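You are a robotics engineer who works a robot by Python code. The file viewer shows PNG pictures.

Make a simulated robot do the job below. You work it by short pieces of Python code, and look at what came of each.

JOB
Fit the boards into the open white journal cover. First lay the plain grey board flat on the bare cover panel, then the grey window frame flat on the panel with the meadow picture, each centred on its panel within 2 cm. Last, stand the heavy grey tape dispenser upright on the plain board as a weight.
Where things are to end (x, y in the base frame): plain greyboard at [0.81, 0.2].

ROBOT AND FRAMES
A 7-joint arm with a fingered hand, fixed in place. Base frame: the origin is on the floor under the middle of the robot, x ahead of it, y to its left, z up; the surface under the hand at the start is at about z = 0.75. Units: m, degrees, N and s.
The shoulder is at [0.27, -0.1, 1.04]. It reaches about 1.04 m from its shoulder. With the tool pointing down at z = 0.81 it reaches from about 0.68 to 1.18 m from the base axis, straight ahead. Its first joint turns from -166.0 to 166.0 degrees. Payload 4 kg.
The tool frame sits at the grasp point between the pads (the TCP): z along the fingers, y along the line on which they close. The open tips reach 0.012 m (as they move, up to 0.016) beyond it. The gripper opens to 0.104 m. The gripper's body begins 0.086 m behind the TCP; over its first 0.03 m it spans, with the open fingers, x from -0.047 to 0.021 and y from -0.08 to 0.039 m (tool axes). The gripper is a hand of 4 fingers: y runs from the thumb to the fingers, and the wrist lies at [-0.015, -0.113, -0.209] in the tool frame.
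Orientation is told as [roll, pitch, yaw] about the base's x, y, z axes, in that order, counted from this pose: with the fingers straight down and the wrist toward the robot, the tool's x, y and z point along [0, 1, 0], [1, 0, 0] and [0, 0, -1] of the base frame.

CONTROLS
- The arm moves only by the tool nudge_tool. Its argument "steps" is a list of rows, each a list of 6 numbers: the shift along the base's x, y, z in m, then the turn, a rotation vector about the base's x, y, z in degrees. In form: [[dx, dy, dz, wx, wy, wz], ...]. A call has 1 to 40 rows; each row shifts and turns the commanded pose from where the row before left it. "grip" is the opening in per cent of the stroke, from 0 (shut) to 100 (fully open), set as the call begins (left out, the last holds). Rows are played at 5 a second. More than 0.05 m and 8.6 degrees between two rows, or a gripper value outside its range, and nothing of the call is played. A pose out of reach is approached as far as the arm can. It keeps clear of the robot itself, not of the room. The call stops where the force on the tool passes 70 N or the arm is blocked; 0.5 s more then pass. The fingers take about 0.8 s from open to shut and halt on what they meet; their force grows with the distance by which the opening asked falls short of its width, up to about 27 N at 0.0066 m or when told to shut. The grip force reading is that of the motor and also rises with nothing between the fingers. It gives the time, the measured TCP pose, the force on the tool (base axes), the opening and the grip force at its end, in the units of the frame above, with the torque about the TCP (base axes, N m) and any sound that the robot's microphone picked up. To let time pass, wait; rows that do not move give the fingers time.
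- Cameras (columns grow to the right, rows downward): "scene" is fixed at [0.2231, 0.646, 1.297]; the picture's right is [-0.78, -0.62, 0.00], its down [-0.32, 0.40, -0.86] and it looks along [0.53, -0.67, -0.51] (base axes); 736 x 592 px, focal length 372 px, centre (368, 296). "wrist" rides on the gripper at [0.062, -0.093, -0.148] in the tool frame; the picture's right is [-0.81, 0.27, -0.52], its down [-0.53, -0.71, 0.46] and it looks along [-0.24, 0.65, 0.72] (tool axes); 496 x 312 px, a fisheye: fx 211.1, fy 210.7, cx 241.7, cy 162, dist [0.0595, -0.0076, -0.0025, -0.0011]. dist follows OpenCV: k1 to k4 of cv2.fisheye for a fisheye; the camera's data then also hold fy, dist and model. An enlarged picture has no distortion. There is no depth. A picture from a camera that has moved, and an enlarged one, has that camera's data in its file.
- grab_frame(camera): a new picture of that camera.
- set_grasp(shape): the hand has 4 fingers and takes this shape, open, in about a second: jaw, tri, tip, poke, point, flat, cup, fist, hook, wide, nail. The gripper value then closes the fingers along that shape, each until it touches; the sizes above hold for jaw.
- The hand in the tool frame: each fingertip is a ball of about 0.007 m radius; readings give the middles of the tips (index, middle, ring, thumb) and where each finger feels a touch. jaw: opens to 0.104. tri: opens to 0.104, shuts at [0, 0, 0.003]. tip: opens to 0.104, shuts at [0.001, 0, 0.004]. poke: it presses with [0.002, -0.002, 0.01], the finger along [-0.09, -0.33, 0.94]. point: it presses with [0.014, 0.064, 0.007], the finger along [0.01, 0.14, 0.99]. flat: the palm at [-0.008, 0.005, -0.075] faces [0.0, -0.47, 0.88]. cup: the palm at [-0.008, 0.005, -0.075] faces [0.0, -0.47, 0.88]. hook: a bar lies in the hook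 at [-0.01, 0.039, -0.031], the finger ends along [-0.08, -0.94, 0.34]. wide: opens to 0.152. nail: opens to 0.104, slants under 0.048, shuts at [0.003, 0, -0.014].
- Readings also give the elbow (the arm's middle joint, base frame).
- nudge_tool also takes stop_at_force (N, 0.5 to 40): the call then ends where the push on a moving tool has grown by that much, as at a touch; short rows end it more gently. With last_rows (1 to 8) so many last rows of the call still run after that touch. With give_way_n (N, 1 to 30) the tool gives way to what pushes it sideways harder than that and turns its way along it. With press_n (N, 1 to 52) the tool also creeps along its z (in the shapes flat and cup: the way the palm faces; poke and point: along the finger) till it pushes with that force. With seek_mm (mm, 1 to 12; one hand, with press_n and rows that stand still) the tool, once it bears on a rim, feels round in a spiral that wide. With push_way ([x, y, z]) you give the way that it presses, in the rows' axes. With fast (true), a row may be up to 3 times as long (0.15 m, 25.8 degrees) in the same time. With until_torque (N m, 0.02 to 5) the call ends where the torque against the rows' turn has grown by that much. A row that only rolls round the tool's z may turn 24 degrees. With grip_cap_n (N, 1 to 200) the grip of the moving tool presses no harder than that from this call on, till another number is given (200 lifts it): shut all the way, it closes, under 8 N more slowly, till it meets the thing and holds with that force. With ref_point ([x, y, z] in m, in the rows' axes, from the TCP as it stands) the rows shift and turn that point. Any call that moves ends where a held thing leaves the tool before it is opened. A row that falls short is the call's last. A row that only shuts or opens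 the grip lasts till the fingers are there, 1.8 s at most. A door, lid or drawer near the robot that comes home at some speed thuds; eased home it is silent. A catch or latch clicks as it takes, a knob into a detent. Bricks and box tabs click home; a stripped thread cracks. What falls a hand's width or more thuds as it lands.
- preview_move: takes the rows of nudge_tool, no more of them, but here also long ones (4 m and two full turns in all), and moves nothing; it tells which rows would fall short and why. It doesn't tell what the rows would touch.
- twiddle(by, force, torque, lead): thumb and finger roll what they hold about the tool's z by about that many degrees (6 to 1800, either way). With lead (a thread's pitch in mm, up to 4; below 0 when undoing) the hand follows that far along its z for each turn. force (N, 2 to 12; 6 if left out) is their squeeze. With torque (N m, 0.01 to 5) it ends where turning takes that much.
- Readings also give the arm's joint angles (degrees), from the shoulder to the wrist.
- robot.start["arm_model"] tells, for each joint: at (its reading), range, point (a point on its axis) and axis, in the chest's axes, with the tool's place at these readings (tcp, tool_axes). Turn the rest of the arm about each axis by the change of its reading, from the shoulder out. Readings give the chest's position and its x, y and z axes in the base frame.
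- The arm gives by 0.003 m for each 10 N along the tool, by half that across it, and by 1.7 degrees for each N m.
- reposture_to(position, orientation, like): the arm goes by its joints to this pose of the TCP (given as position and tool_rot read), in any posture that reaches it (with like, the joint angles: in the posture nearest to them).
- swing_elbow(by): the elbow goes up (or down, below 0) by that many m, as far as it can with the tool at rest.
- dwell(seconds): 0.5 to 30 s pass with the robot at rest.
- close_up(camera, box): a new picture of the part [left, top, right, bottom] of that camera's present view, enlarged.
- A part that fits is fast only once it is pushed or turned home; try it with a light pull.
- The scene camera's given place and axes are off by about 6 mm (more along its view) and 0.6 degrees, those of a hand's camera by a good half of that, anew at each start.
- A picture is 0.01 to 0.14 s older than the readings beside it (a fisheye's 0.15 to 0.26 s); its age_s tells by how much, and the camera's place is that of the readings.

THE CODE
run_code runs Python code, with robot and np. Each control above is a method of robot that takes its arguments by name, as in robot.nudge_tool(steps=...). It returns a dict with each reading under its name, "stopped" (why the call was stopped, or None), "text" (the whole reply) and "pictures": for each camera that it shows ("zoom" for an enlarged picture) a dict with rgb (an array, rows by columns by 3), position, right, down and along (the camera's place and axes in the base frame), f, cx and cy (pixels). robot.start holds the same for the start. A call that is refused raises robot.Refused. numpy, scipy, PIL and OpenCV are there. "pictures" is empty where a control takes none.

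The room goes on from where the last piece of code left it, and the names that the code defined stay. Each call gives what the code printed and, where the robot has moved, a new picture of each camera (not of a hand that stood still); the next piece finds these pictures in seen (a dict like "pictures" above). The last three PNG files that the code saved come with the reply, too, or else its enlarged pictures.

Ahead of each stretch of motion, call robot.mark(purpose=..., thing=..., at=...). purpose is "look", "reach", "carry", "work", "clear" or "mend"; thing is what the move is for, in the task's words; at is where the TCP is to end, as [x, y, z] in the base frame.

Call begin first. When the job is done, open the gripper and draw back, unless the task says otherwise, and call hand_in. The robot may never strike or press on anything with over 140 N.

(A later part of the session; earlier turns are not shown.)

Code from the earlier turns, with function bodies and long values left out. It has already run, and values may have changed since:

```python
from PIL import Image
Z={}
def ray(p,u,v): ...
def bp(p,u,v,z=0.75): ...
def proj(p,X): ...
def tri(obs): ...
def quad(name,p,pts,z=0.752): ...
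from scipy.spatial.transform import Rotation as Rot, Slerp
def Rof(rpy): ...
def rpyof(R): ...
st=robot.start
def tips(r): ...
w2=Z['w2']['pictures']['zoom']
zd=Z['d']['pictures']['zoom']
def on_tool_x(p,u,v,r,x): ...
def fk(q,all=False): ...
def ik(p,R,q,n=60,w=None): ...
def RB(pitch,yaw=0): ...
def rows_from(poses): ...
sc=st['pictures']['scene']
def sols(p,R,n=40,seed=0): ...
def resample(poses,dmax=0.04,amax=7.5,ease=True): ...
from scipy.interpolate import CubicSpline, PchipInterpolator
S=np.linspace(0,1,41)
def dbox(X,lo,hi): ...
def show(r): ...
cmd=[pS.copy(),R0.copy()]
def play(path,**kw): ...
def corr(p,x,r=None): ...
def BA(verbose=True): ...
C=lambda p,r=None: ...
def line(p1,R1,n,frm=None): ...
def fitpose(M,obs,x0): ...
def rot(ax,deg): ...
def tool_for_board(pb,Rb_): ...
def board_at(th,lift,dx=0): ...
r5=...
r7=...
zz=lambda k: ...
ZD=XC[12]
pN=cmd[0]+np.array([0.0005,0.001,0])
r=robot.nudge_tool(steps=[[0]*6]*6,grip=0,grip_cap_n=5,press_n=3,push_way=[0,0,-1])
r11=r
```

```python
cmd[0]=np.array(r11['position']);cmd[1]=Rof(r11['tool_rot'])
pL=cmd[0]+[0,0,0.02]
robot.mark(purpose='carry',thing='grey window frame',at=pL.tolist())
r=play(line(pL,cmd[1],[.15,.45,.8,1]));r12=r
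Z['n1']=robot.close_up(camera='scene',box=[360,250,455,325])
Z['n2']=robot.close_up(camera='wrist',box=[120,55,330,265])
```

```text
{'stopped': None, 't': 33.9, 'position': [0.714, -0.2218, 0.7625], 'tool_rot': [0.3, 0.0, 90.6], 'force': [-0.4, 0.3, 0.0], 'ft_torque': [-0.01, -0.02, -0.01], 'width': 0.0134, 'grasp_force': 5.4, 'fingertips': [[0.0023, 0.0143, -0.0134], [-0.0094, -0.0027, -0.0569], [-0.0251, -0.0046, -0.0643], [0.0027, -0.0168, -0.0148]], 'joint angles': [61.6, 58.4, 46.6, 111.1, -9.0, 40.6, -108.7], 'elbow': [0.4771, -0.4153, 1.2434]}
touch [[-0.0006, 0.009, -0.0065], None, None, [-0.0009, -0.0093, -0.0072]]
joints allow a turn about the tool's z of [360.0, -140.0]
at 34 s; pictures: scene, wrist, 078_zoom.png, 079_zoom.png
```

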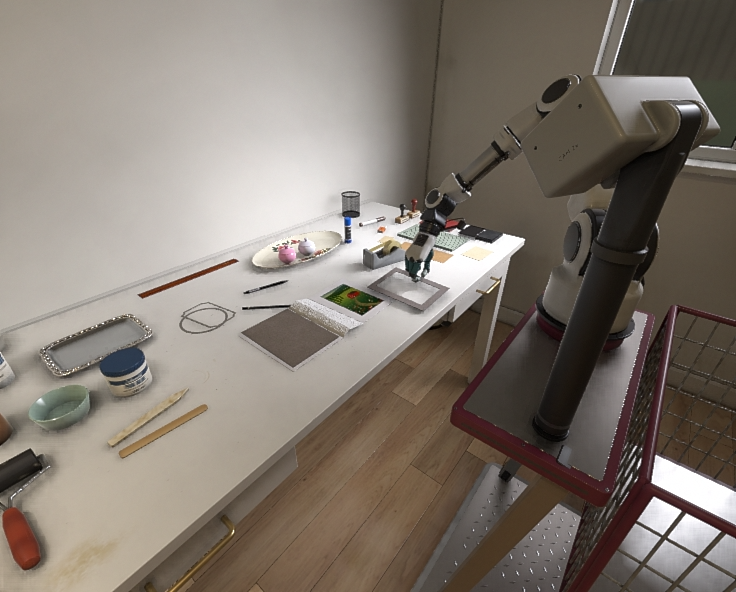

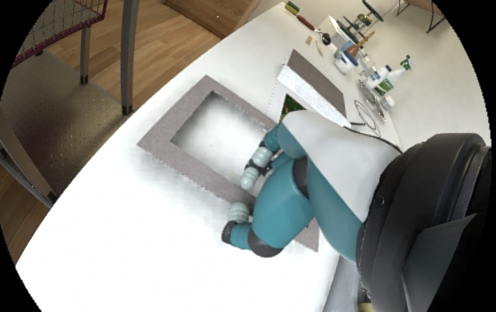

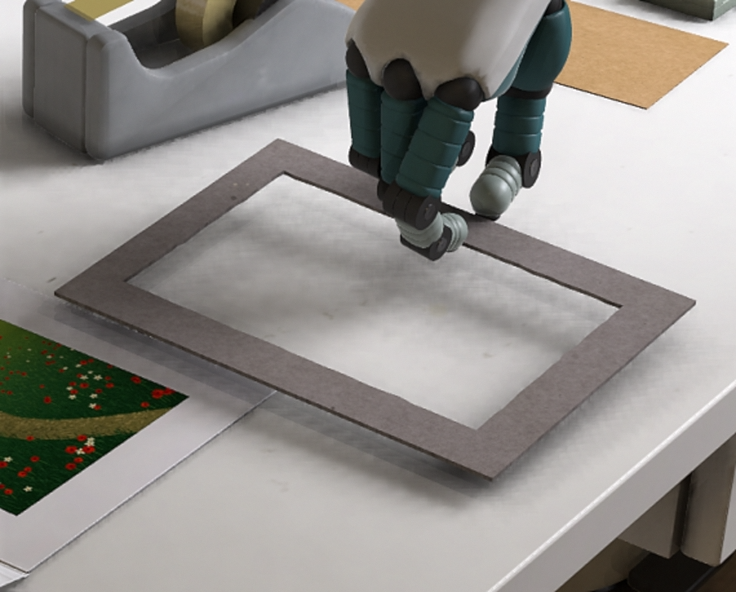

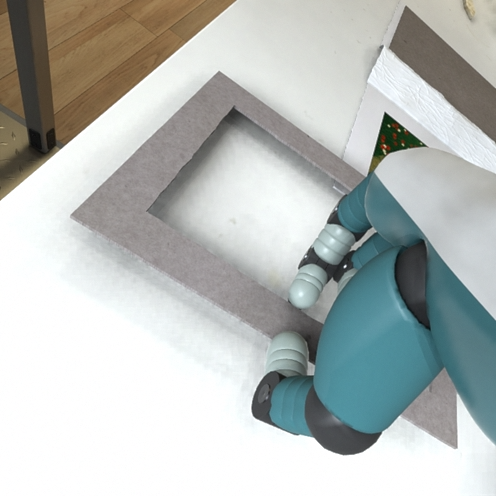

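```python
n1=C(zz('n1'));n2=C(zz('n2'),r12)
LF,WF=0.1903,0.1432
FM=np.array([[1,1,0],[1,-1,0],[-1,-1,0],[-1,1,0]])*np.array([LF/2,WF/2,0])
xf,Xf=fitpose(FM,[(n1,i,uv,1.5) for i,uv in enumerate([(54,291),(277,138),(696,300),(491,477)])]+[(n2,1,(457,448),1.5),(n2,2,(70,216),1.5),(n2,3,(220,71),1.5)],[0.712,-0.158,0.77,0,0,0])
R12=Rof(r12['tool_rot']);p12=np.array(r12['position'])
Rf=Rot.from_euler('xyz',xf[3:],degrees=True).as_matrix()
Rf_t=R12.T@Rf;pf_t=R12.T@(xf[:3]-p12);print(Rf_t,pf_t)
print('panel near right',bp(n1,277,391,ZD+.0015),bp(C(zz('k3'),r7),55,147,ZD+.0015),bp(n1,23,575,ZD+.0015))
```

```text
pose [ 0.7123 -0.1593  0.7675 -3.6097 -1.1149 -0.2793] res [ 1.2 -0.7  0.6  1.  -0.2 -1.3 -0.6  1.   0.1 -0.9  0.4  0.8  0.5 -0.4]
[[ 0.8078 -0.0883  0.7648]
 [ 0.807  -0.2313  0.7738]
 [ 0.6167 -0.2303  0.7701]
 [ 0.6176 -0.0874  0.7611]]
[[-0.9996 -0.0169  0.0237]
 [-0.0153  0.9979  0.0633]
 [-0.0247  0.0629 -0.9977]] [ 0.0011  0.0625 -0.005 ]
panel near right [ 0.714  -0.0998  0.7522] [ 0.7179 -0.0838  0.7522] [0.7112 0.0489 0.7522]
at 34 s; pictures: none, as the robot has not moved
```

```python
def tool_for_frame(pc,Rf_): 
    R=Rf_@Rf_t.T; return pc-R@pf_t,R
FC=np.array([0.8108,-0.0257,0.7494+0.0015+0.002])
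pT,RT=tool_for_frame(FC+[0,0,0.007],rot('z',0.9)@rot('x',-0.7))
off=cmd[0]-p12
print(pT,rpyof(RT),off)
sl=Slerp([0,.4,1],Rot.from_matrix(np.array([cmd[1],RT,RT])))
d=pT-cmd[0]
poses=[(cmd[0]+d*np.array([s-0.08*np.sin(np.pi*s),s+0.05*np.sin(np.pi*s),s])+np.array([0,0,0.014])*np.sin(np.pi*s),sl(s).as_matrix()) for s in S]
path=resample(poses,0.02,3)
for p,R in path:
    X=p+(pf_t+FM@Rf_t.T)@R.T;print(p,'low',X[:,2].min().round(4),X[1])
pv=robot.preview_move(steps=rows_from(path))['text'];print(pv)
if pv.startswith('every row'):
    robot.mark(purpose='carry',thing='grey window frame',at=pT.tolist())
    r=play(path);r13=r
    Z['o1']=robot.close_up(camera='scene',box=[300,262,400,342])
    Z['o2']=robot.close_up(camera='wrist',box=[120,55,330,265])
```

```text
[ 0.8137 -0.0878  0.7517] [ 1.3701 -2.9265 91.7803] [0.0011 0.0012 0.0004]
[ 0.7151 -0.2206  0.7629] low 0.7615 [ 0.8081 -0.2301  0.7742]
[ 0.7179 -0.2149  0.7641] low 0.7635 [ 0.8109 -0.2242  0.7752]
[ 0.7238 -0.2026  0.7666] low 0.7678 [ 0.8169 -0.2116  0.7773]
[ 0.7322 -0.1863  0.7695] low 0.773 [ 0.8254 -0.195   0.7795]
[ 0.7413 -0.1703  0.7713] low 0.7772 [ 0.8346 -0.1786  0.7807]
[ 0.7513 -0.1548  0.7717] low 0.779 [ 0.8447 -0.1628  0.7808]
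[ 0.7623 -0.14    0.7704] low 0.7777 [ 0.8557 -0.148   0.7795]
[ 0.7742 -0.1261  0.7675] low 0.7748 [ 0.8675 -0.1341  0.7766]
[ 0.7866 -0.1131  0.7633] low 0.7705 [ 0.88   -0.1211  0.7723]
[ 0.7994 -0.1009  0.758 ] low 0.7653 [ 0.8928 -0.1089  0.7671]
[ 0.8092 -0.0919  0.7538] low 0.7611 [ 0.9025 -0.0999  0.7628]
[ 0.8137 -0.0878  0.7517] low 0.759 [ 0.9071 -0.0958  0.7608]
every row is in reach
fingertips at the last pose, as now bent (base frame): [[0.81, -0.075, 0.765], [0.824, -0.094, 0.808], [0.84, -0.096, 0.814], [0.811, -0.105, 0.766]]
{'stopped': None, 't': 36.5, 'position': [0.8148, -0.0886, 0.7522], 'tool_rot': [1.2, -3.0, 91.7], 'force': [-0.5, -0.1, -0.2], 'ft_torque': [-0.01, -0.01, -0.01], 'width': 0.0136, 'grasp_force': 5.2, 'fingertips': [[0.0023, 0.0143, -0.0134], [-0.0094, -0.0027, -0.0569], [-0.0251, -0.0046, -0.0643], [0.0022, -0.0159, -0.0145]], 'joint angles': [43.4, 64.8, 47.5, 98.9, -6.0, 39.7, -99.5], 'elbow': [0.5786, -0.3508, 1.1961]}
touch [[-0.0014, 0.0084, -0.0086], None, None, [-0.0013, -0.011, -0.0069]]
joints allow a turn about the tool's z of [360.0, -130.0]
at 37 s; pictures: scene, wrist, 083_zoom.png, 084_zoom.png
```

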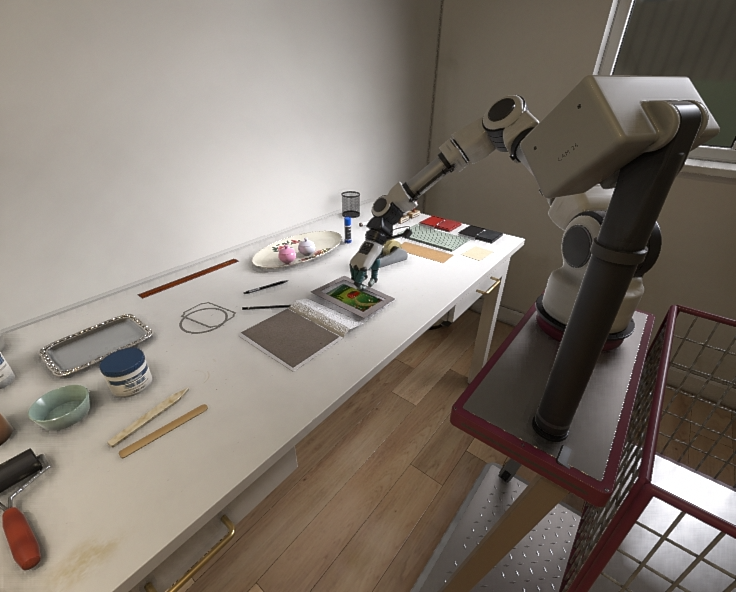

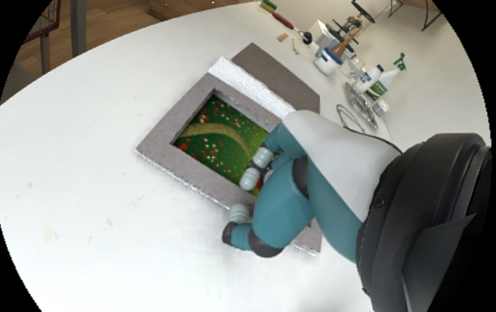

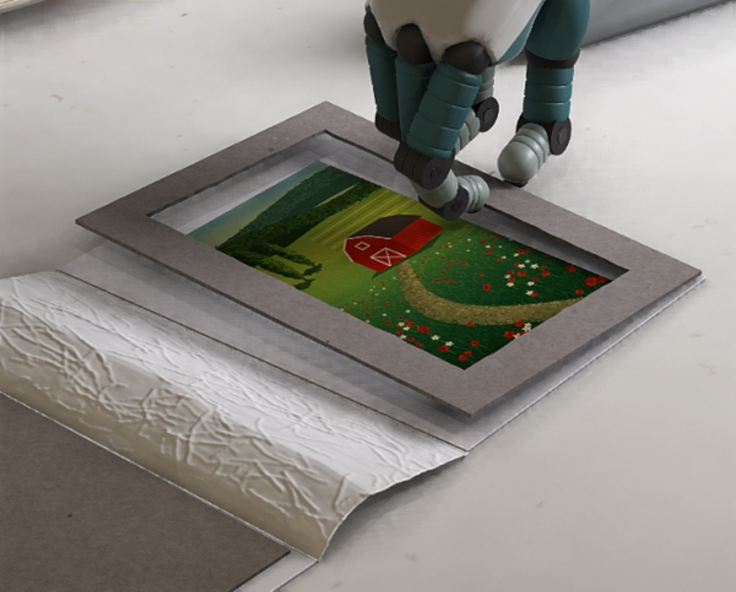

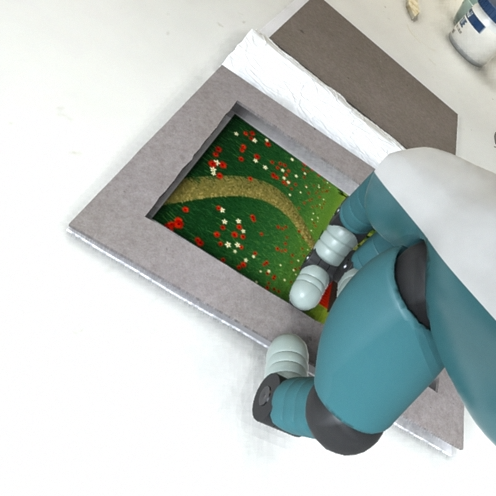

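```python
o1=C(zz('o1'));o2=C(zz('o2'),r13)
xf,Xf=fitpose(FM,[(o1,i,uv,1.5) for i,uv in enumerate([(75,221),(326,101),(702,270),(470,415)])]+[(o2,1,(463,450),1.5),(o2,2,(68,227),1.5),(o2,3,(222,66),2.5)],[0.81,-0.025,0.76,0,0,0])
print('panel',[bp(o1,*uv,ZD+.0015) for uv in [(56,270),(707,278),(467,454)]],[bp(o2,*uv,ZD+.0015) for uv in [(68,232),(452,457)]])
```

```text
pose [ 0.8112 -0.0288  0.7628  2.8606 -2.3681  0.7054] res [ 1.2 -1.  -0.9  0.1 -0.7 -1.5 -1.1  0.7 -1.3 -0.9 -1.   0.5 -0.1  0.2]
[[ 0.9052  0.0439  0.7703]
 [ 0.9073 -0.0991  0.7631]
 [ 0.7172 -0.1015  0.7553]
 [ 0.7151  0.0415  0.7624]]
panel [array([0.9071, 0.0545, 0.7522]), array([ 0.714 , -0.1012,  0.7522]), array([0.7103, 0.048 , 0.7522])] [array([ 0.7177, -0.1008,  0.7522]), array([ 0.9134, -0.0984,  0.7522])]
at 37 s; pictures: none, as the robot has not moved
```

```python
R13=Rof(r13['tool_rot']);p13=np.array(r13['position'])
Rf=Rot.from_euler('xyz',xf[3:],degrees=True).as_matrix()
Rf_t=R13.T@Rf;pf_t=R13.T@(xf[:3]-p13)
FC=np.array([0.8115,-0.0248,0.7535])
pT,RT=tool_for_frame(FC,rot('z',1.1)@rot('y',-0.5)@rot('x',0.3));print(pT,rpyof(RT))
pT[2]=max(pT[2],0.7448)
off=cmd[0]-p13;offR=cmd[1]@R13.T
path=[(cmd[0].copy(),cmd[1].copy())]
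sl=Slerp([0,1],Rot.from_matrix(np.array([cmd[1],offR@RT])));dd=pT+off-cmd[0]
for a,b in [(.5,.15),(.9,.45),(1,.75),(1,1)]: path.append((cmd[0]+dd*np.array([a,a,b]),sl(a).as_matrix()))
robot.mark(purpose='carry',thing='grey window frame',at=pT.tolist())
r=play(path,stop_at_force=2);r14=r
Z['p1']=robot.close_up(camera='scene',box=[300,262,400,342])
Z['p2']=robot.close_up(camera='wrist',box=[120,55,330,265])
```

```text
[ 0.8152 -0.085   0.7455] [ 3.11   -0.4706 91.9726]
{'stopped': "stopped in row 4: the force on the tool changed by as much as was asked; the commanded pose now lies on the row's line, as far along as the tool got", 't': 38.2, 'position': [0.8153, -0.085, 0.7445], 'tool_rot': [3.0, -0.4, 92.0], 'force': [0.1, 0.6, -0.5], 'ft_torque': [0.04, 0.02, 0.0], 'width': 0.0134, 'grasp_force': 5.2, 'fingertips': [[0.0023, 0.0143, -0.0134], [-0.0094, -0.0027, -0.0569], [-0.0251, -0.0046, -0.0643], [0.0022, -0.0159, -0.0145]], 'joint angles': [40.6, 64.1, 45.4, 97.9, -6.8, 40.4, -97.2], 'elbow': [0.5887, -0.3321, 1.2008]}
touch [[-0.001, 0.0088, -0.0076], None, None, [-0.001, -0.012, -0.0073]]
joints allow a turn about the tool's z of [360.0, -130.0]
stopped in row 4 the force on the tool changed by as much as was asked; the commanded pose now lies on the row's line, as far along as the tool got
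at 38 s; pictures: scene, wrist, 087_zoom.png, 088_zoom.png
```

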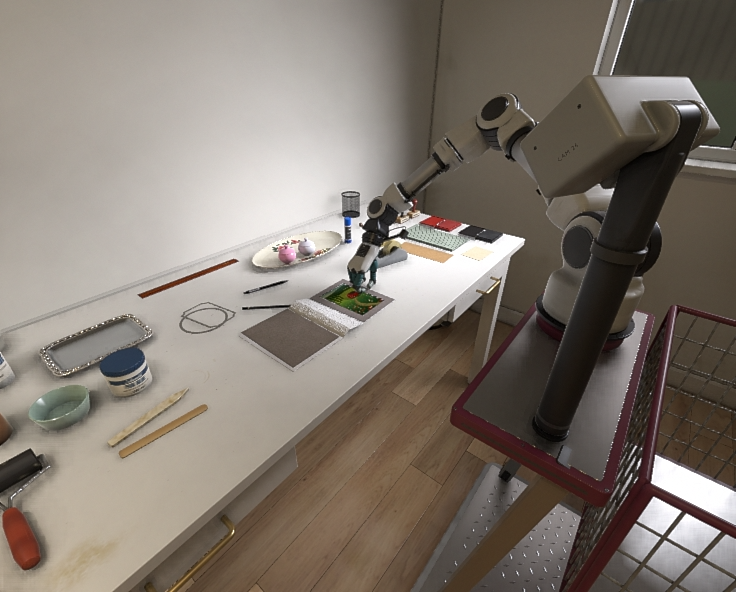

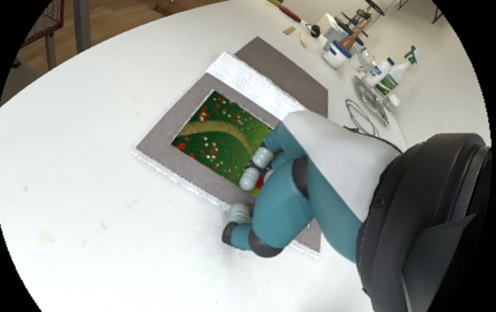

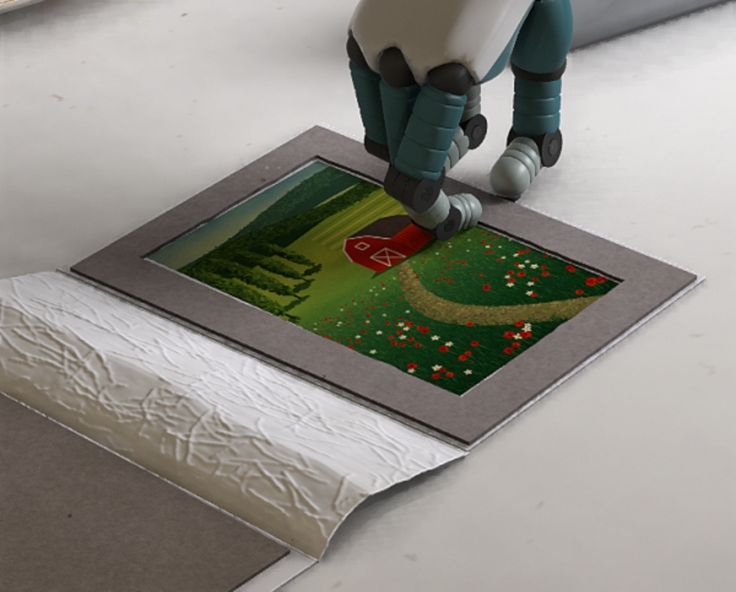

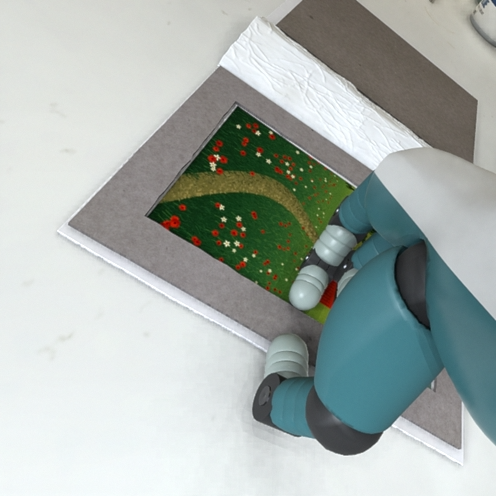

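```python
zdc=C(zd);w2c=C(w2,st);i3c=C(zz('i3'),r5);i4c=C(zz('i4'),r5)
z0=0.7505
A=np.array([bp(zdc,222,497,z0),bp(zdc,612,374,z0)]);print('near side bottom, scene',A)
print('wrist start',bp(w2c,116,235,z0),bp(w2c,322,439,z0))
print('front bottom, scene',bp(zdc,102,433,z0),bp(zdc,200,493,z0))
print('front bottom, i4',bp(i4c,133,283,z0),bp(i4c,122,312,z0))
print('rear bottom w2',bp(w2c,332,440,z0),bp(w2c,388,404,z0))
u=A[1]-A[0];u/=np.linalg.norm(u);nrm=np.array([-u[1],u[0],0]);print('u',u,np.degrees(np.arctan2(u[1],u[0])),'n',nrm)
def on_side(p,uu,vv,o=0.0):
    d=ray(p,uu,vv);X=p['position']+d*((A[0]+nrm*o-p['position'])@nrm)/(d@nrm);return np.array([(X-A[0])@u,X[2]-z0])
print('profile scene',[on_side(zdc,*uv).round(3) for uv in [(215,490),(222,320),(255,318),(290,365),(330,368),(400,335),(450,298),(500,255),(550,250),(600,272),(622,320),(622,365)]])
print('profile wrist',[on_side(w2c,*uv).round(3) for uv in [(114,228),(131,145),(150,160),(170,240),(230,285),(290,310),(320,350),(338,400),(330,437)]])
for n,a,b in [('top front near',(218,310),(137,139)),('top front far',(112,246),(214,123)),('tape end near',(200,281),(181,143)),('tape end far',(161,258),(207,133))]:
    X,e=tri([(zdc,*a),(w2c,*b)]);print(n,X,np.round(e,4),'u',round((X-A[0])@u,4),'n',round((X-A[0])@nrm,4))
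print('roll',[on_side(zdc,*uv,0.016).round(3) for uv in [(372,300),(400,205),(490,157),(550,215),(430,260),(480,212)]])
```

```text
near side bottom, scene [[ 0.8767 -0.2078  0.7505]
 [ 0.8391 -0.3436  0.7505]]
wrist start [ 0.8775 -0.2042  0.7505] [ 0.8412 -0.34    0.7505]
front bottom, scene [ 0.9268 -0.2172  0.7505] [ 0.8828 -0.2058  0.7505]
front bottom, i4 [ 0.8874 -0.2058  0.7505] [ 0.93   -0.2196  0.7505]
rear bottom w2 [ 0.8448 -0.3442  0.7505] [ 0.8933 -0.3572  0.7505]
u [-0.2667 -0.9638  0.    ] -105.47096369507206 n [ 0.9638 -0.2667  0.    ]
profile scene [array([-0.002,  0.003]), array([-0.002,  0.053]), array([0.009, 0.051]), array([0.022, 0.034]), array([0.036, 0.029]), array([0.06 , 0.033]), array([0.078, 0.04 ]), array([0.095, 0.049]), array([0.114, 0.046]), array([0.133, 0.034]), array([0.143, 0.017]), array([0.144, 0.002])]
profile wrist [array([-0.006,  0.002]), array([-0.007,  0.048]), array([0.004, 0.05 ]), array([0.025, 0.024]), array([0.061, 0.031]), array([0.093, 0.047]), array([0.115, 0.042]), array([0.134, 0.028]), array([0.14 , 0.006])]
top front near [ 0.8761 -0.204   0.8066] [0.0012 0.0012] u -0.0036 n -0.0016
top front far [ 0.9229 -0.2167  0.8073] [0.0014 0.0014] u -0.0037 n 0.0469
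tape end near [ 0.8922 -0.2162  0.8069] [0.0005 0.0005] u 0.0039 n 0.0172
tape end far [ 0.9088 -0.2197  0.8081] [0.0001 0.0001] u 0.0029 n 0.0341
roll [array([0.063, 0.037]), array([0.071, 0.063]), array([0.103, 0.07 ]), array([0.127, 0.047]), array([0.083, 0.044]), array([0.101, 0.054])]
at 38 s; pictures: none, as the robot has not moved
```

```python
scc=C(sc)
print('plate rim',[bp(scc,*uv,0.765).round(3) for uv in [(252,262),(270,267),(300,262),(325,252),(341,238)]],'glue',bp(scc,348,243,0.75).round(3))
pc=cmd[0]+np.array([0.004,-0.008,0.07])
robot.mark(purpose='clear',thing='grey window frame',at=pc.tolist())
p0=cmd[0].copy();Ra=cmd[1].copy()
path=[(p0,Ra),(p0,Ra),(p0,Ra),(p0+[0,0,0.001],Ra),(p0+[0,0,0.007],Ra),(p0+[0,0,0.022],Ra),(p0+[0.001,-0.002,0.044],rot('z',-3)@Ra),(p0+[0.003,-0.006,0.062],rot('z',-8)@Ra),(pc,rot('z',-11)@Ra)]
r=play(path,grip=33,grip_cap_n=200);r15=r
Z['q1']=robot.close_up(camera='scene',box=[300,262,400,342])
```

```text
plate rim [array([1.195, 0.027, 0.765]), array([1.122, 0.012, 0.765]), array([ 1.077, -0.074,  0.765]), array([ 1.071, -0.184,  0.765]), array([ 1.116, -0.314,  0.765])] glue [ 1.088 -0.322  0.75 ]
{'stopped': None, 't': 40.8, 'position': [0.8176, -0.0931, 0.8162], 'tool_rot': [3.1, -0.5, 80.8], 'force': [-0.4, -0.6, -0.5], 'ft_torque': [0.0, -0.01, -0.03], 'width': 0.0338, 'grasp_force': 0.1, 'fingertips': [[0.0028, 0.0241, -0.0138], [-0.0093, -0.0032, -0.0465], [-0.0253, -0.0065, -0.0545], [0.0017, -0.0255, -0.0149]], 'joint angles': [44.5, 55.7, 48.1, 102.5, -1.0, 37.4, -90.0], 'elbow': [0.551, -0.3371, 1.2577]}
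joints allow a turn about the tool's z of [360.0, -140.0]
at 41 s; pictures: scene, wrist, 091_zoom.png
```

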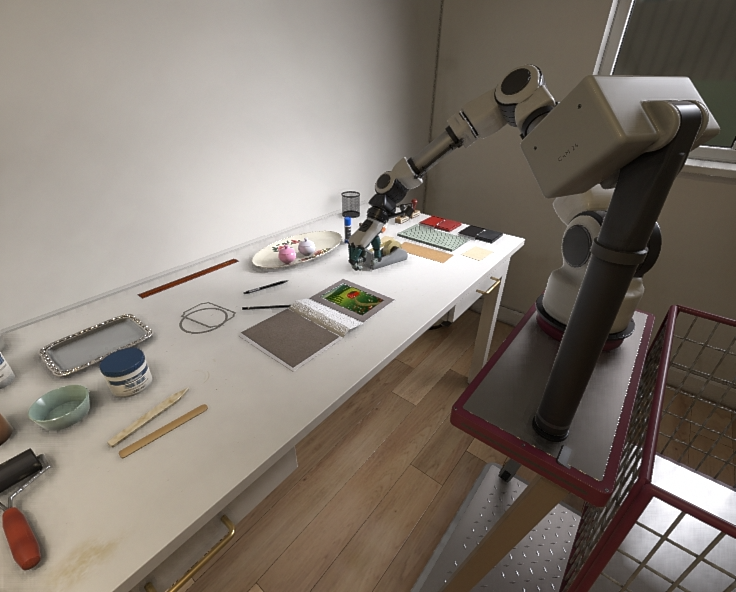

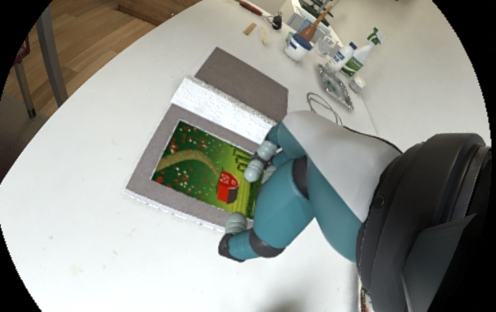

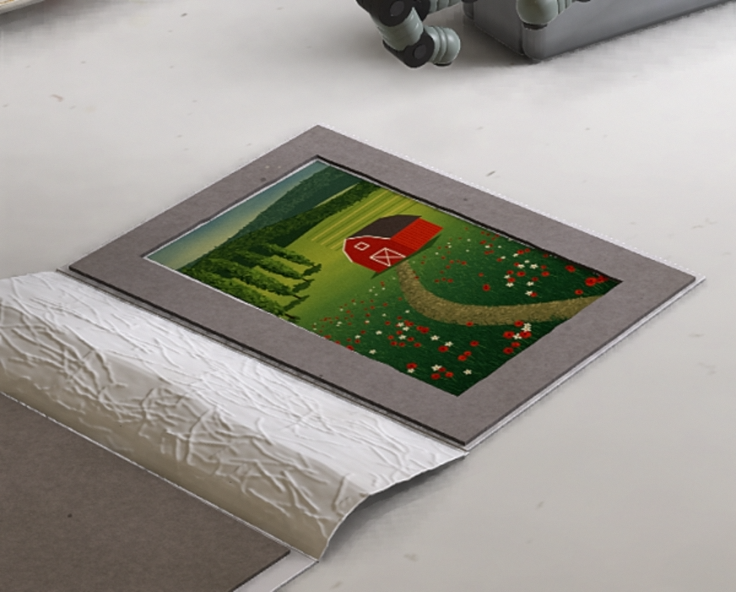

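```python
DC=A[0]+0.069*u+0.026*nrm;print(DC)
RDp=Rof([0,0,-15.5]);pH=np.array([DC[0],DC[1],0.815])
p0=cmd[0].copy()
key=PchipInterpolator([0,.25,.55,.8,1],np.array([p0,[0.835,-0.145,0.852],[0.865,-0.23,0.868],[DC[0]-0.001,DC[1]+0.003,0.856],pH]))
sl=Slerp([0,.82,1],Rot.from_matrix(np.array([cmd[1],RDp,RDp])))
path=resample([(key(s),sl(s).as_matrix()) for s in np.linspace(0,1,101)],0.025,7.8)
TP=np.array([[0.006,.054,.004],[-.011,.054,.004],[-.028,.055,0],[0,-.055,.003]])
for p,R in path:
    T=p+TP@R.T;L=np.c_[(T-A[0])@u,(T-A[0])@nrm,T[:,2]-z0]
    d=np.minimum(dbox(L,[-0.006,-0.002,0],[0.145,0.054,0.058]),dbox(L,[0.06,0.014,0],[0.13,0.038,0.076]))-0.007
    print(p,rpyof(R).round(0),d.min().round(3))
pv=robot.preview_move(steps=rows_from(path))['text'];print(pv)
if pv.startswith('every row'):
    robot.mark(purpose='reach',thing='grey tape dispenser',at=pH.tolist())
    r=robot.set_grasp(shape='jaw');show(r)
    r=play(path,grip=88);r16=r
    Z['s1']=robot.close_up(camera='scene',box=[345,210,430,280])
    Z['s2']=robot.close_up(camera='wrist',box=[130,100,330,300])
```

```text
[ 0.8833 -0.2813  0.7505]
[ 0.8193 -0.093   0.8145] [ 3. -0. 81.] 0.078
[ 0.8204 -0.097   0.8189] [ 3. -0. 78.] 0.078
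[ 0.823  -0.1062  0.8279] [ 3. -0. 73.] 0.077
[ 0.8269 -0.1194  0.8386] [ 3.  0. 65.] 0.077
[ 0.8314 -0.1337  0.8473] [ 2.  0. 57.] 0.079
[ 0.8363 -0.1491  0.8533] [ 2.  0. 50.] 0.08
[ 0.8425 -0.1671  0.8584] [ 2.  0. 42.] 0.067
[ 0.8495 -0.1869  0.8628] [ 2.  0. 34.] 0.054
[ 0.8566 -0.2066  0.8661] [ 1.  0. 27.] 0.049
[ 0.863  -0.2245  0.8679] [ 1.  0. 19.] 0.048
[ 0.8686 -0.2401  0.8676] [ 1.  0. 11.] 0.047
[ 0.8744 -0.2563  0.8654] [1. 0. 4.] 0.041
[ 0.8794 -0.27    0.8617] [ 0.  0. -4.] 0.041
[ 0.8822 -0.2777  0.857 ] [  0.   0. -12.] 0.041
[ 0.883  -0.2803  0.842 ] [  0.   0. -16.] 0.032
[ 0.8833 -0.2812  0.8236] [  0.   0. -16.] 0.021
[ 0.8833 -0.2813  0.815 ] [  0.   0. -16.] 0.019
every row is in reach
fingertips at the last pose, as now bent (base frame): [[0.906, -0.285, 0.83], [0.877, -0.289, 0.863], [0.868, -0.303, 0.871], [0.858, -0.272, 0.831]]
{'stopped': None, 't': 41.7, 'position': [0.8175, -0.0933, 0.8158], 'tool_rot': [3.1, -0.4, 81.2], 'force': [0.9, -0.1, -0.3], 'ft_torque': [-0.02, -0.01, 0.05], 'width': 0.093, 'grasp_force': 0.0, 'fingertips': [[0.004, 0.0565, 0.0027], [-0.0107, 0.0524, 0.0044], [-0.027, 0.0494, 0.0024], [0.0018, -0.0577, 0.0019]], 'joint angles': [44.5, 55.8, 48.1, 102.5, -1.1, 37.5, -90.1], 'elbow': [0.5512, -0.3348, 1.2533]}
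{'stopped': None, 't': 45.5, 'position': [0.8823, -0.2816, 0.8173], 'tool_rot': [-0.1, 1.2, -15.6], 'force': [-4.0, 2.5, 2.3], 'ft_torque': [-0.01, 0.14, -0.03], 'width': 0.0938, 'grasp_force': 0.0, 'fingertips': [[0.0064, 0.0491, 0.0044], [-0.0111, 0.0529, 0.0039], [-0.0271, 0.0531, 0.0007], [0.0003, -0.0611, 0.0017]], 'joint angles': [26.7, 40.9, 11.0, 109.8, 33.6, -7.6, -39.9], 'elbow': [0.5485, -0.2309, 1.3363]}
touch [None, None, None, [-0.0006, -0.0534, -0.0033]]
joints allow a turn about the tool's z of [20.0, -200.0]
at 46 s; pictures: scene, wrist, 096_zoom.png, 097_zoom.png
```

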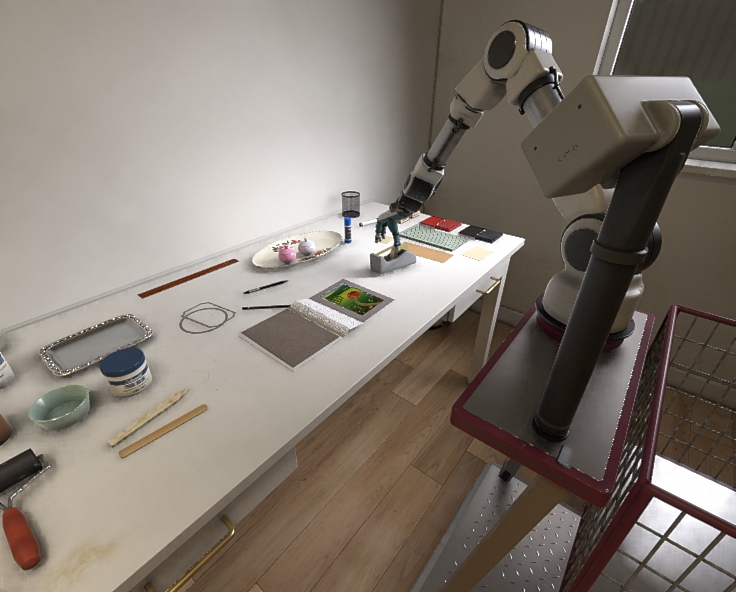

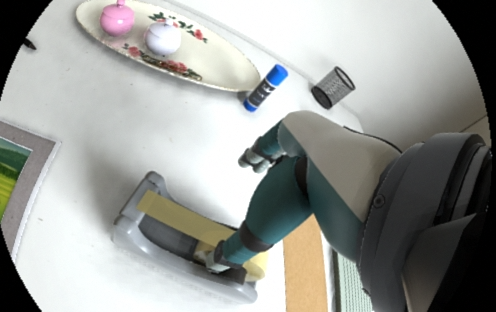

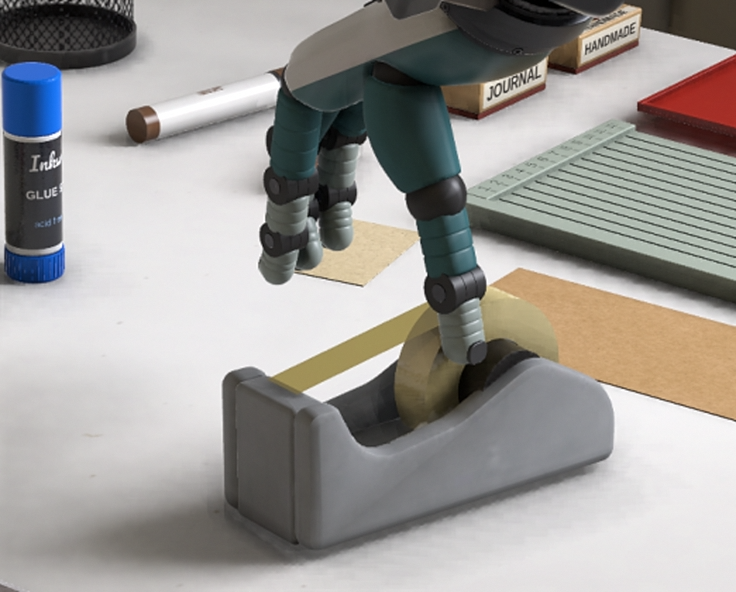

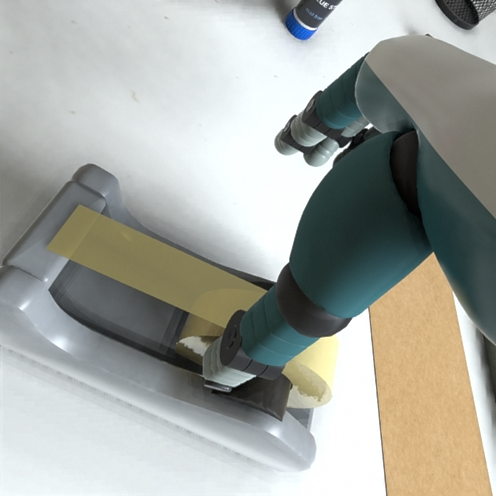

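```python
print(r16['text'])
s1=C(zz('s1'));s2=C(zz('s2'),r16)
A2=np.array([bp(s1,320,549,z0),bp(s1,604,459,z0)]);print(A2,bp(s1,226,503,z0),bp(s1,303,546,z0))
print('wrist',bp(s2,0,338,z0),bp(s2,300,471,z0))
for n,a,b in [('top front near',(320,410),(5,272)),('top front far',(238,372),(92,170)),('tape end near',(301,394),(47,246)),('tape end far',(270,377),(79,204))]:
    X,e=tri([(s1,*a),(s2,*b)]);print(n,X,np.round(e,4))
print(tips(r16))
a=sc['rgb'].astype(float);b=seen['scene']['rgb'].astype(float)
im=np.concatenate([a[180:330,320:540],b[180:330,320:540]],1).astype(np.uint8)
Image.fromarray(im).resize((1320,450),Image.LANCZOS).save('cmp.png')
Z['s3']=robot.close_up(camera='scene',box=[340,220,470,325]);Image.fromarray(zz('s3')['rgb']).save('s3.png')
```

```text
t: 45.5
position: [0.8823, -0.2816, 0.8173]
tool_rot: [-0.1, 1.2, -15.6]
force: [-4.0, 2.5, 2.3]
ft_torque: [-0.01, 0.14, -0.03]
width: 0.0938
grasp_force: 0.0
shape: jaw
fingertips: [[0.0064, 0.0491, 0.0044], [-0.0111, 0.0529, 0.0039], [-0.0271, 0.0531, 0.0007], [0.0003, -0.0611, 0.0017]]
touch: [-, -, -, [-0.0006, -0.0534, -0.0033]]
joint angles: [26.7, 40.9, 11.0, 109.8, 33.6, -7.6, -39.9]
elbow: [0.5485, -0.2309, 1.3363]
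joints allow a turn about the tool's z of: [20.0, -200.0]
chest position: [0.2716, -0.0005, 1.04]
chest axes: [[1.0, 0.0002, -0.0017], [-0.0002, 1.0, 0.0011], [0.0017, -0.0011, 1.0]]
[[ 0.8359 -0.1974  0.7505]
 [ 0.7963 -0.3322  0.7505]] [ 0.8862 -0.2044  0.7505] [ 0.8422 -0.1952  0.7505]
wrist [ 0.8344 -0.1955  0.7505] [ 0.7931 -0.3397  0.7505]
top front near [ 0.8416 -0.1931  0.8089] [0.0053 0.0053]
top front far [ 0.886  -0.2058  0.8062] [0.0026 0.0026]
tape end near [ 0.8537 -0.2007  0.8085] [0.0033 0.0033]
tape end far [ 0.8708 -0.2053  0.8086] [0.0027 0.0027]
[[ 0.9312 -0.2886  0.8119]
 [ 0.9302 -0.3065  0.8123]
 [ 0.9261 -0.322   0.8155]
 [ 0.8235 -0.2649  0.8169]]
at 46 s; pictures: cmp.png, s3.png
```

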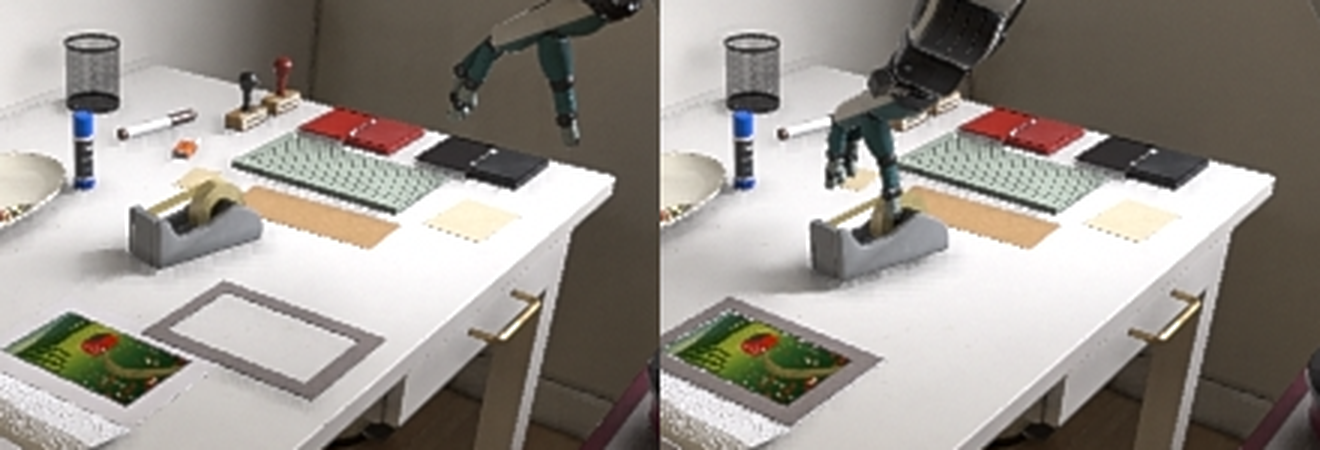

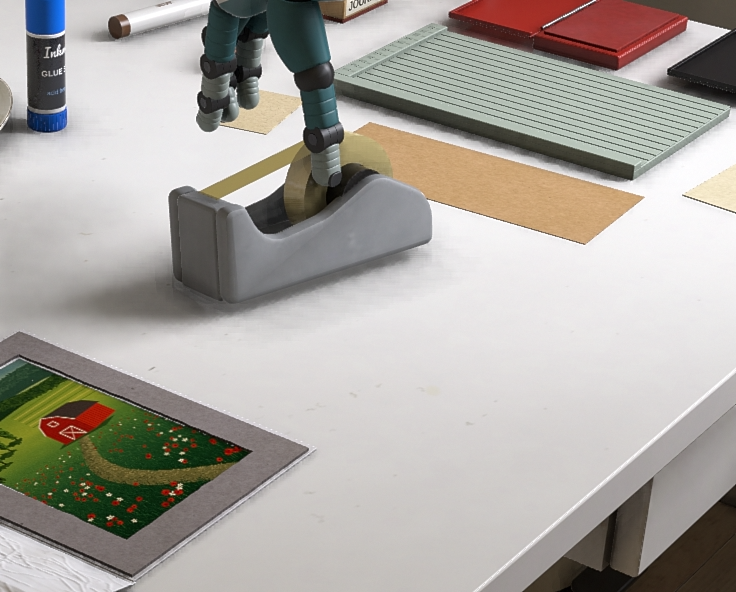

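```python
def track(path,q,sub=4,pr=True):
    q=np.array(q,float);out=[]
    for k,((p0_,Ra),(p1_,Rb_)) in enumerate(zip(path[:-1],path[1:])):
        qq=q.copy();sl=Slerp([0,1],Rot.from_matrix(np.array([Ra,Rb_])))
        for s in np.linspace(0,1,sub+1)[1:]: q,e=ik(p0_+(p1_-p0_)*s,sl(s).as_matrix(),q)
        if pr:print(k+1,p1_,q.round(0),'max step',np.abs(q-qq).max().round(1),round(e,4))
    return q
track(path,r15['joint angles'])
u2=A2[1]-A2[0];u2/=np.linalg.norm(u2);n2_=np.array([-u2[1],u2[0],0]);print(np.degrees(np.arctan2(n2_[1],n2_[0])))
DC2=A2[0]+0.069*u2+0.0245*n2_;print(DC2)
qa=track(line([DC2[0],DC2[1],0.817],RDp,3)+line([DC2[0],DC2[1],0.772],RDp,3,(np.array([DC2[0],DC2[1],0.817]),RDp))[1:],r16['joint angles'])
```

```text
1 [ 0.8204 -0.097   0.8189] [ 45.  55.  48. 103.  -0.  36. -89.] max step 1.2 0.0
2 [ 0.823  -0.1062  0.8279] [ 46.  54.  48. 104.   2.  33. -86.] max step 3.1 0.0
3 [ 0.8269 -0.1194  0.8386] [ 48.  51.  47. 106.   4.  29. -83.] max step 4.0 0.0
4 [ 0.8314 -0.1337  0.8473] [ 49.  49.  46. 107.   7.  25. -79.] max step 4.0 0.0001
5 [ 0.8363 -0.1491  0.8533] [ 49.  47.  45. 109.   9.  21. -76.] max step 4.0 0.0001
6 [ 0.8425 -0.1671  0.8584] [ 50.  45.  44. 110.  11.  18. -72.] max step 3.6 0.0001
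7 [ 0.8495 -0.1869  0.8628] [ 50.  44.  41. 110.  14.  14. -69.] max step 3.7 0.0001
8 [ 0.8566 -0.2066  0.8661] [ 49.  42.  39. 110.  16.  11. -65.] max step 3.9 0.0001
9 [ 0.863  -0.2245  0.8679] [ 47.  41.  35. 110.  19.   8. -61.] max step 4.1 0.0001
10 [ 0.8686 -0.2401  0.8676] [ 44.  39.  31. 110.  22.   5. -56.] max step 4.2 0.0002
11 [ 0.8744 -0.2563  0.8654] [ 40.  38.  26. 110.  25.   2. -52.] max step 5.2 0.0
12 [ 0.8794 -0.27    0.8617] [ 35.  38.  20. 110.  29.  -1. -48.] max step 6.1 0.0
13 [ 0.8822 -0.2777  0.857 ] [ 29.  37.  13. 110.  34.  -4. -44.] max step 6.9 0.0
14 [ 0.883  -0.2803  0.842 ] [ 27.  39.  11. 110.  36.  -6. -42.] max step 2.8 0.0001
15 [ 0.8833 -0.2812  0.8236] [ 29.  41.  13. 110.  35.  -9. -42.] max step 2.3 0.0
16 [ 0.8833 -0.2813  0.815 ] [ 29.  42.  14. 110.  34. -10. -42.] max step 1.1 0.0
-16.372723695838403
[ 0.8399 -0.2705  0.7505]
1 [ 0.8689 -0.2777  0.8157] [ 30.  41.  15. 113.  31. -11. -39.] max step 4.2 0.0
2 [ 0.8544 -0.2741  0.8163] [ 32.  40.  17. 115.  30. -13. -39.] max step 2.7 0.0
3 [ 0.8399 -0.2705  0.817 ] [ 34.  39.  19. 118.  29. -15. -38.] max step 2.7 0.0
4 [ 0.8399 -0.2705  0.802 ] [ 35.  41.  20. 118.  28. -17. -38.] max step 2.1 0.0
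5 [ 0.8399 -0.2705  0.787 ] [ 35.  43.  20. 118.  27. -18. -38.] max step 2.1 0.0
6 [ 0.8399 -0.2705  0.772 ] [ 36.  45.  21. 117.  26. -20. -37.] max step 2.1 0.0
at 46 s; pictures: none, as the robot has not moved
```

```python
RDp=Rof([0,0,-16.3]);pH=np.array([DC2[0],DC2[1],0.806])
p0=cmd[0].copy();d=pH-p0
sl=Slerp([0,1],Rot.from_matrix(np.array([cmd[1],RDp])))
path=[(p0+d*np.array([a,a,b]),sl(a).as_matrix()) for a,b in [(0,0),(.12,0),(.35,0),(.6,.05),(.82,.3),(.95,.65),(1,1)]]
pv=robot.preview_move(steps=rows_from(path))['text'];print(pv)
robot.mark(purpose='mend',thing='grey tape dispenser',at=pH.tolist())
r=play(path,stop_at_force=8);r17=r
Z['t1']=robot.close_up(camera='scene',box=[352,215,432,280])
Z['t2']=robot.close_up(camera='wrist',box=[120,90,320,290])
```

```text
every row is in reach
fingertips at the last pose, as now bent (base frame): [[0.887, -0.278, 0.802], [0.886, -0.296, 0.803], [0.882, -0.311, 0.807], [0.788, -0.255, 0.804]]
{'stopped': None, 't': 48.9, 'position': [0.8382, -0.2715, 0.8068], 'tool_rot': [-0.1, 0.2, -16.1], 'force': [0.2, 0.0, -0.2], 'ft_torque': [-0.02, 0.03, 0.01], 'width': 0.0921, 'grasp_force': 0.1, 'fingertips': [[0.006, 0.0494, 0.0046], [-0.0111, 0.0529, 0.0039], [-0.0271, 0.0531, 0.0007], [-0.0002, -0.0527, 0.0036]], 'joint angles': [34.8, 40.0, 20.2, 118.6, 31.4, -16.5, -40.5], 'elbow': [0.5238, -0.2615, 1.3408]}
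joints allow a turn about the tool's z of [340.0, -220.0]
at 49 s; pictures: scene, wrist, 102_zoom.png, 103_zoom.png
```

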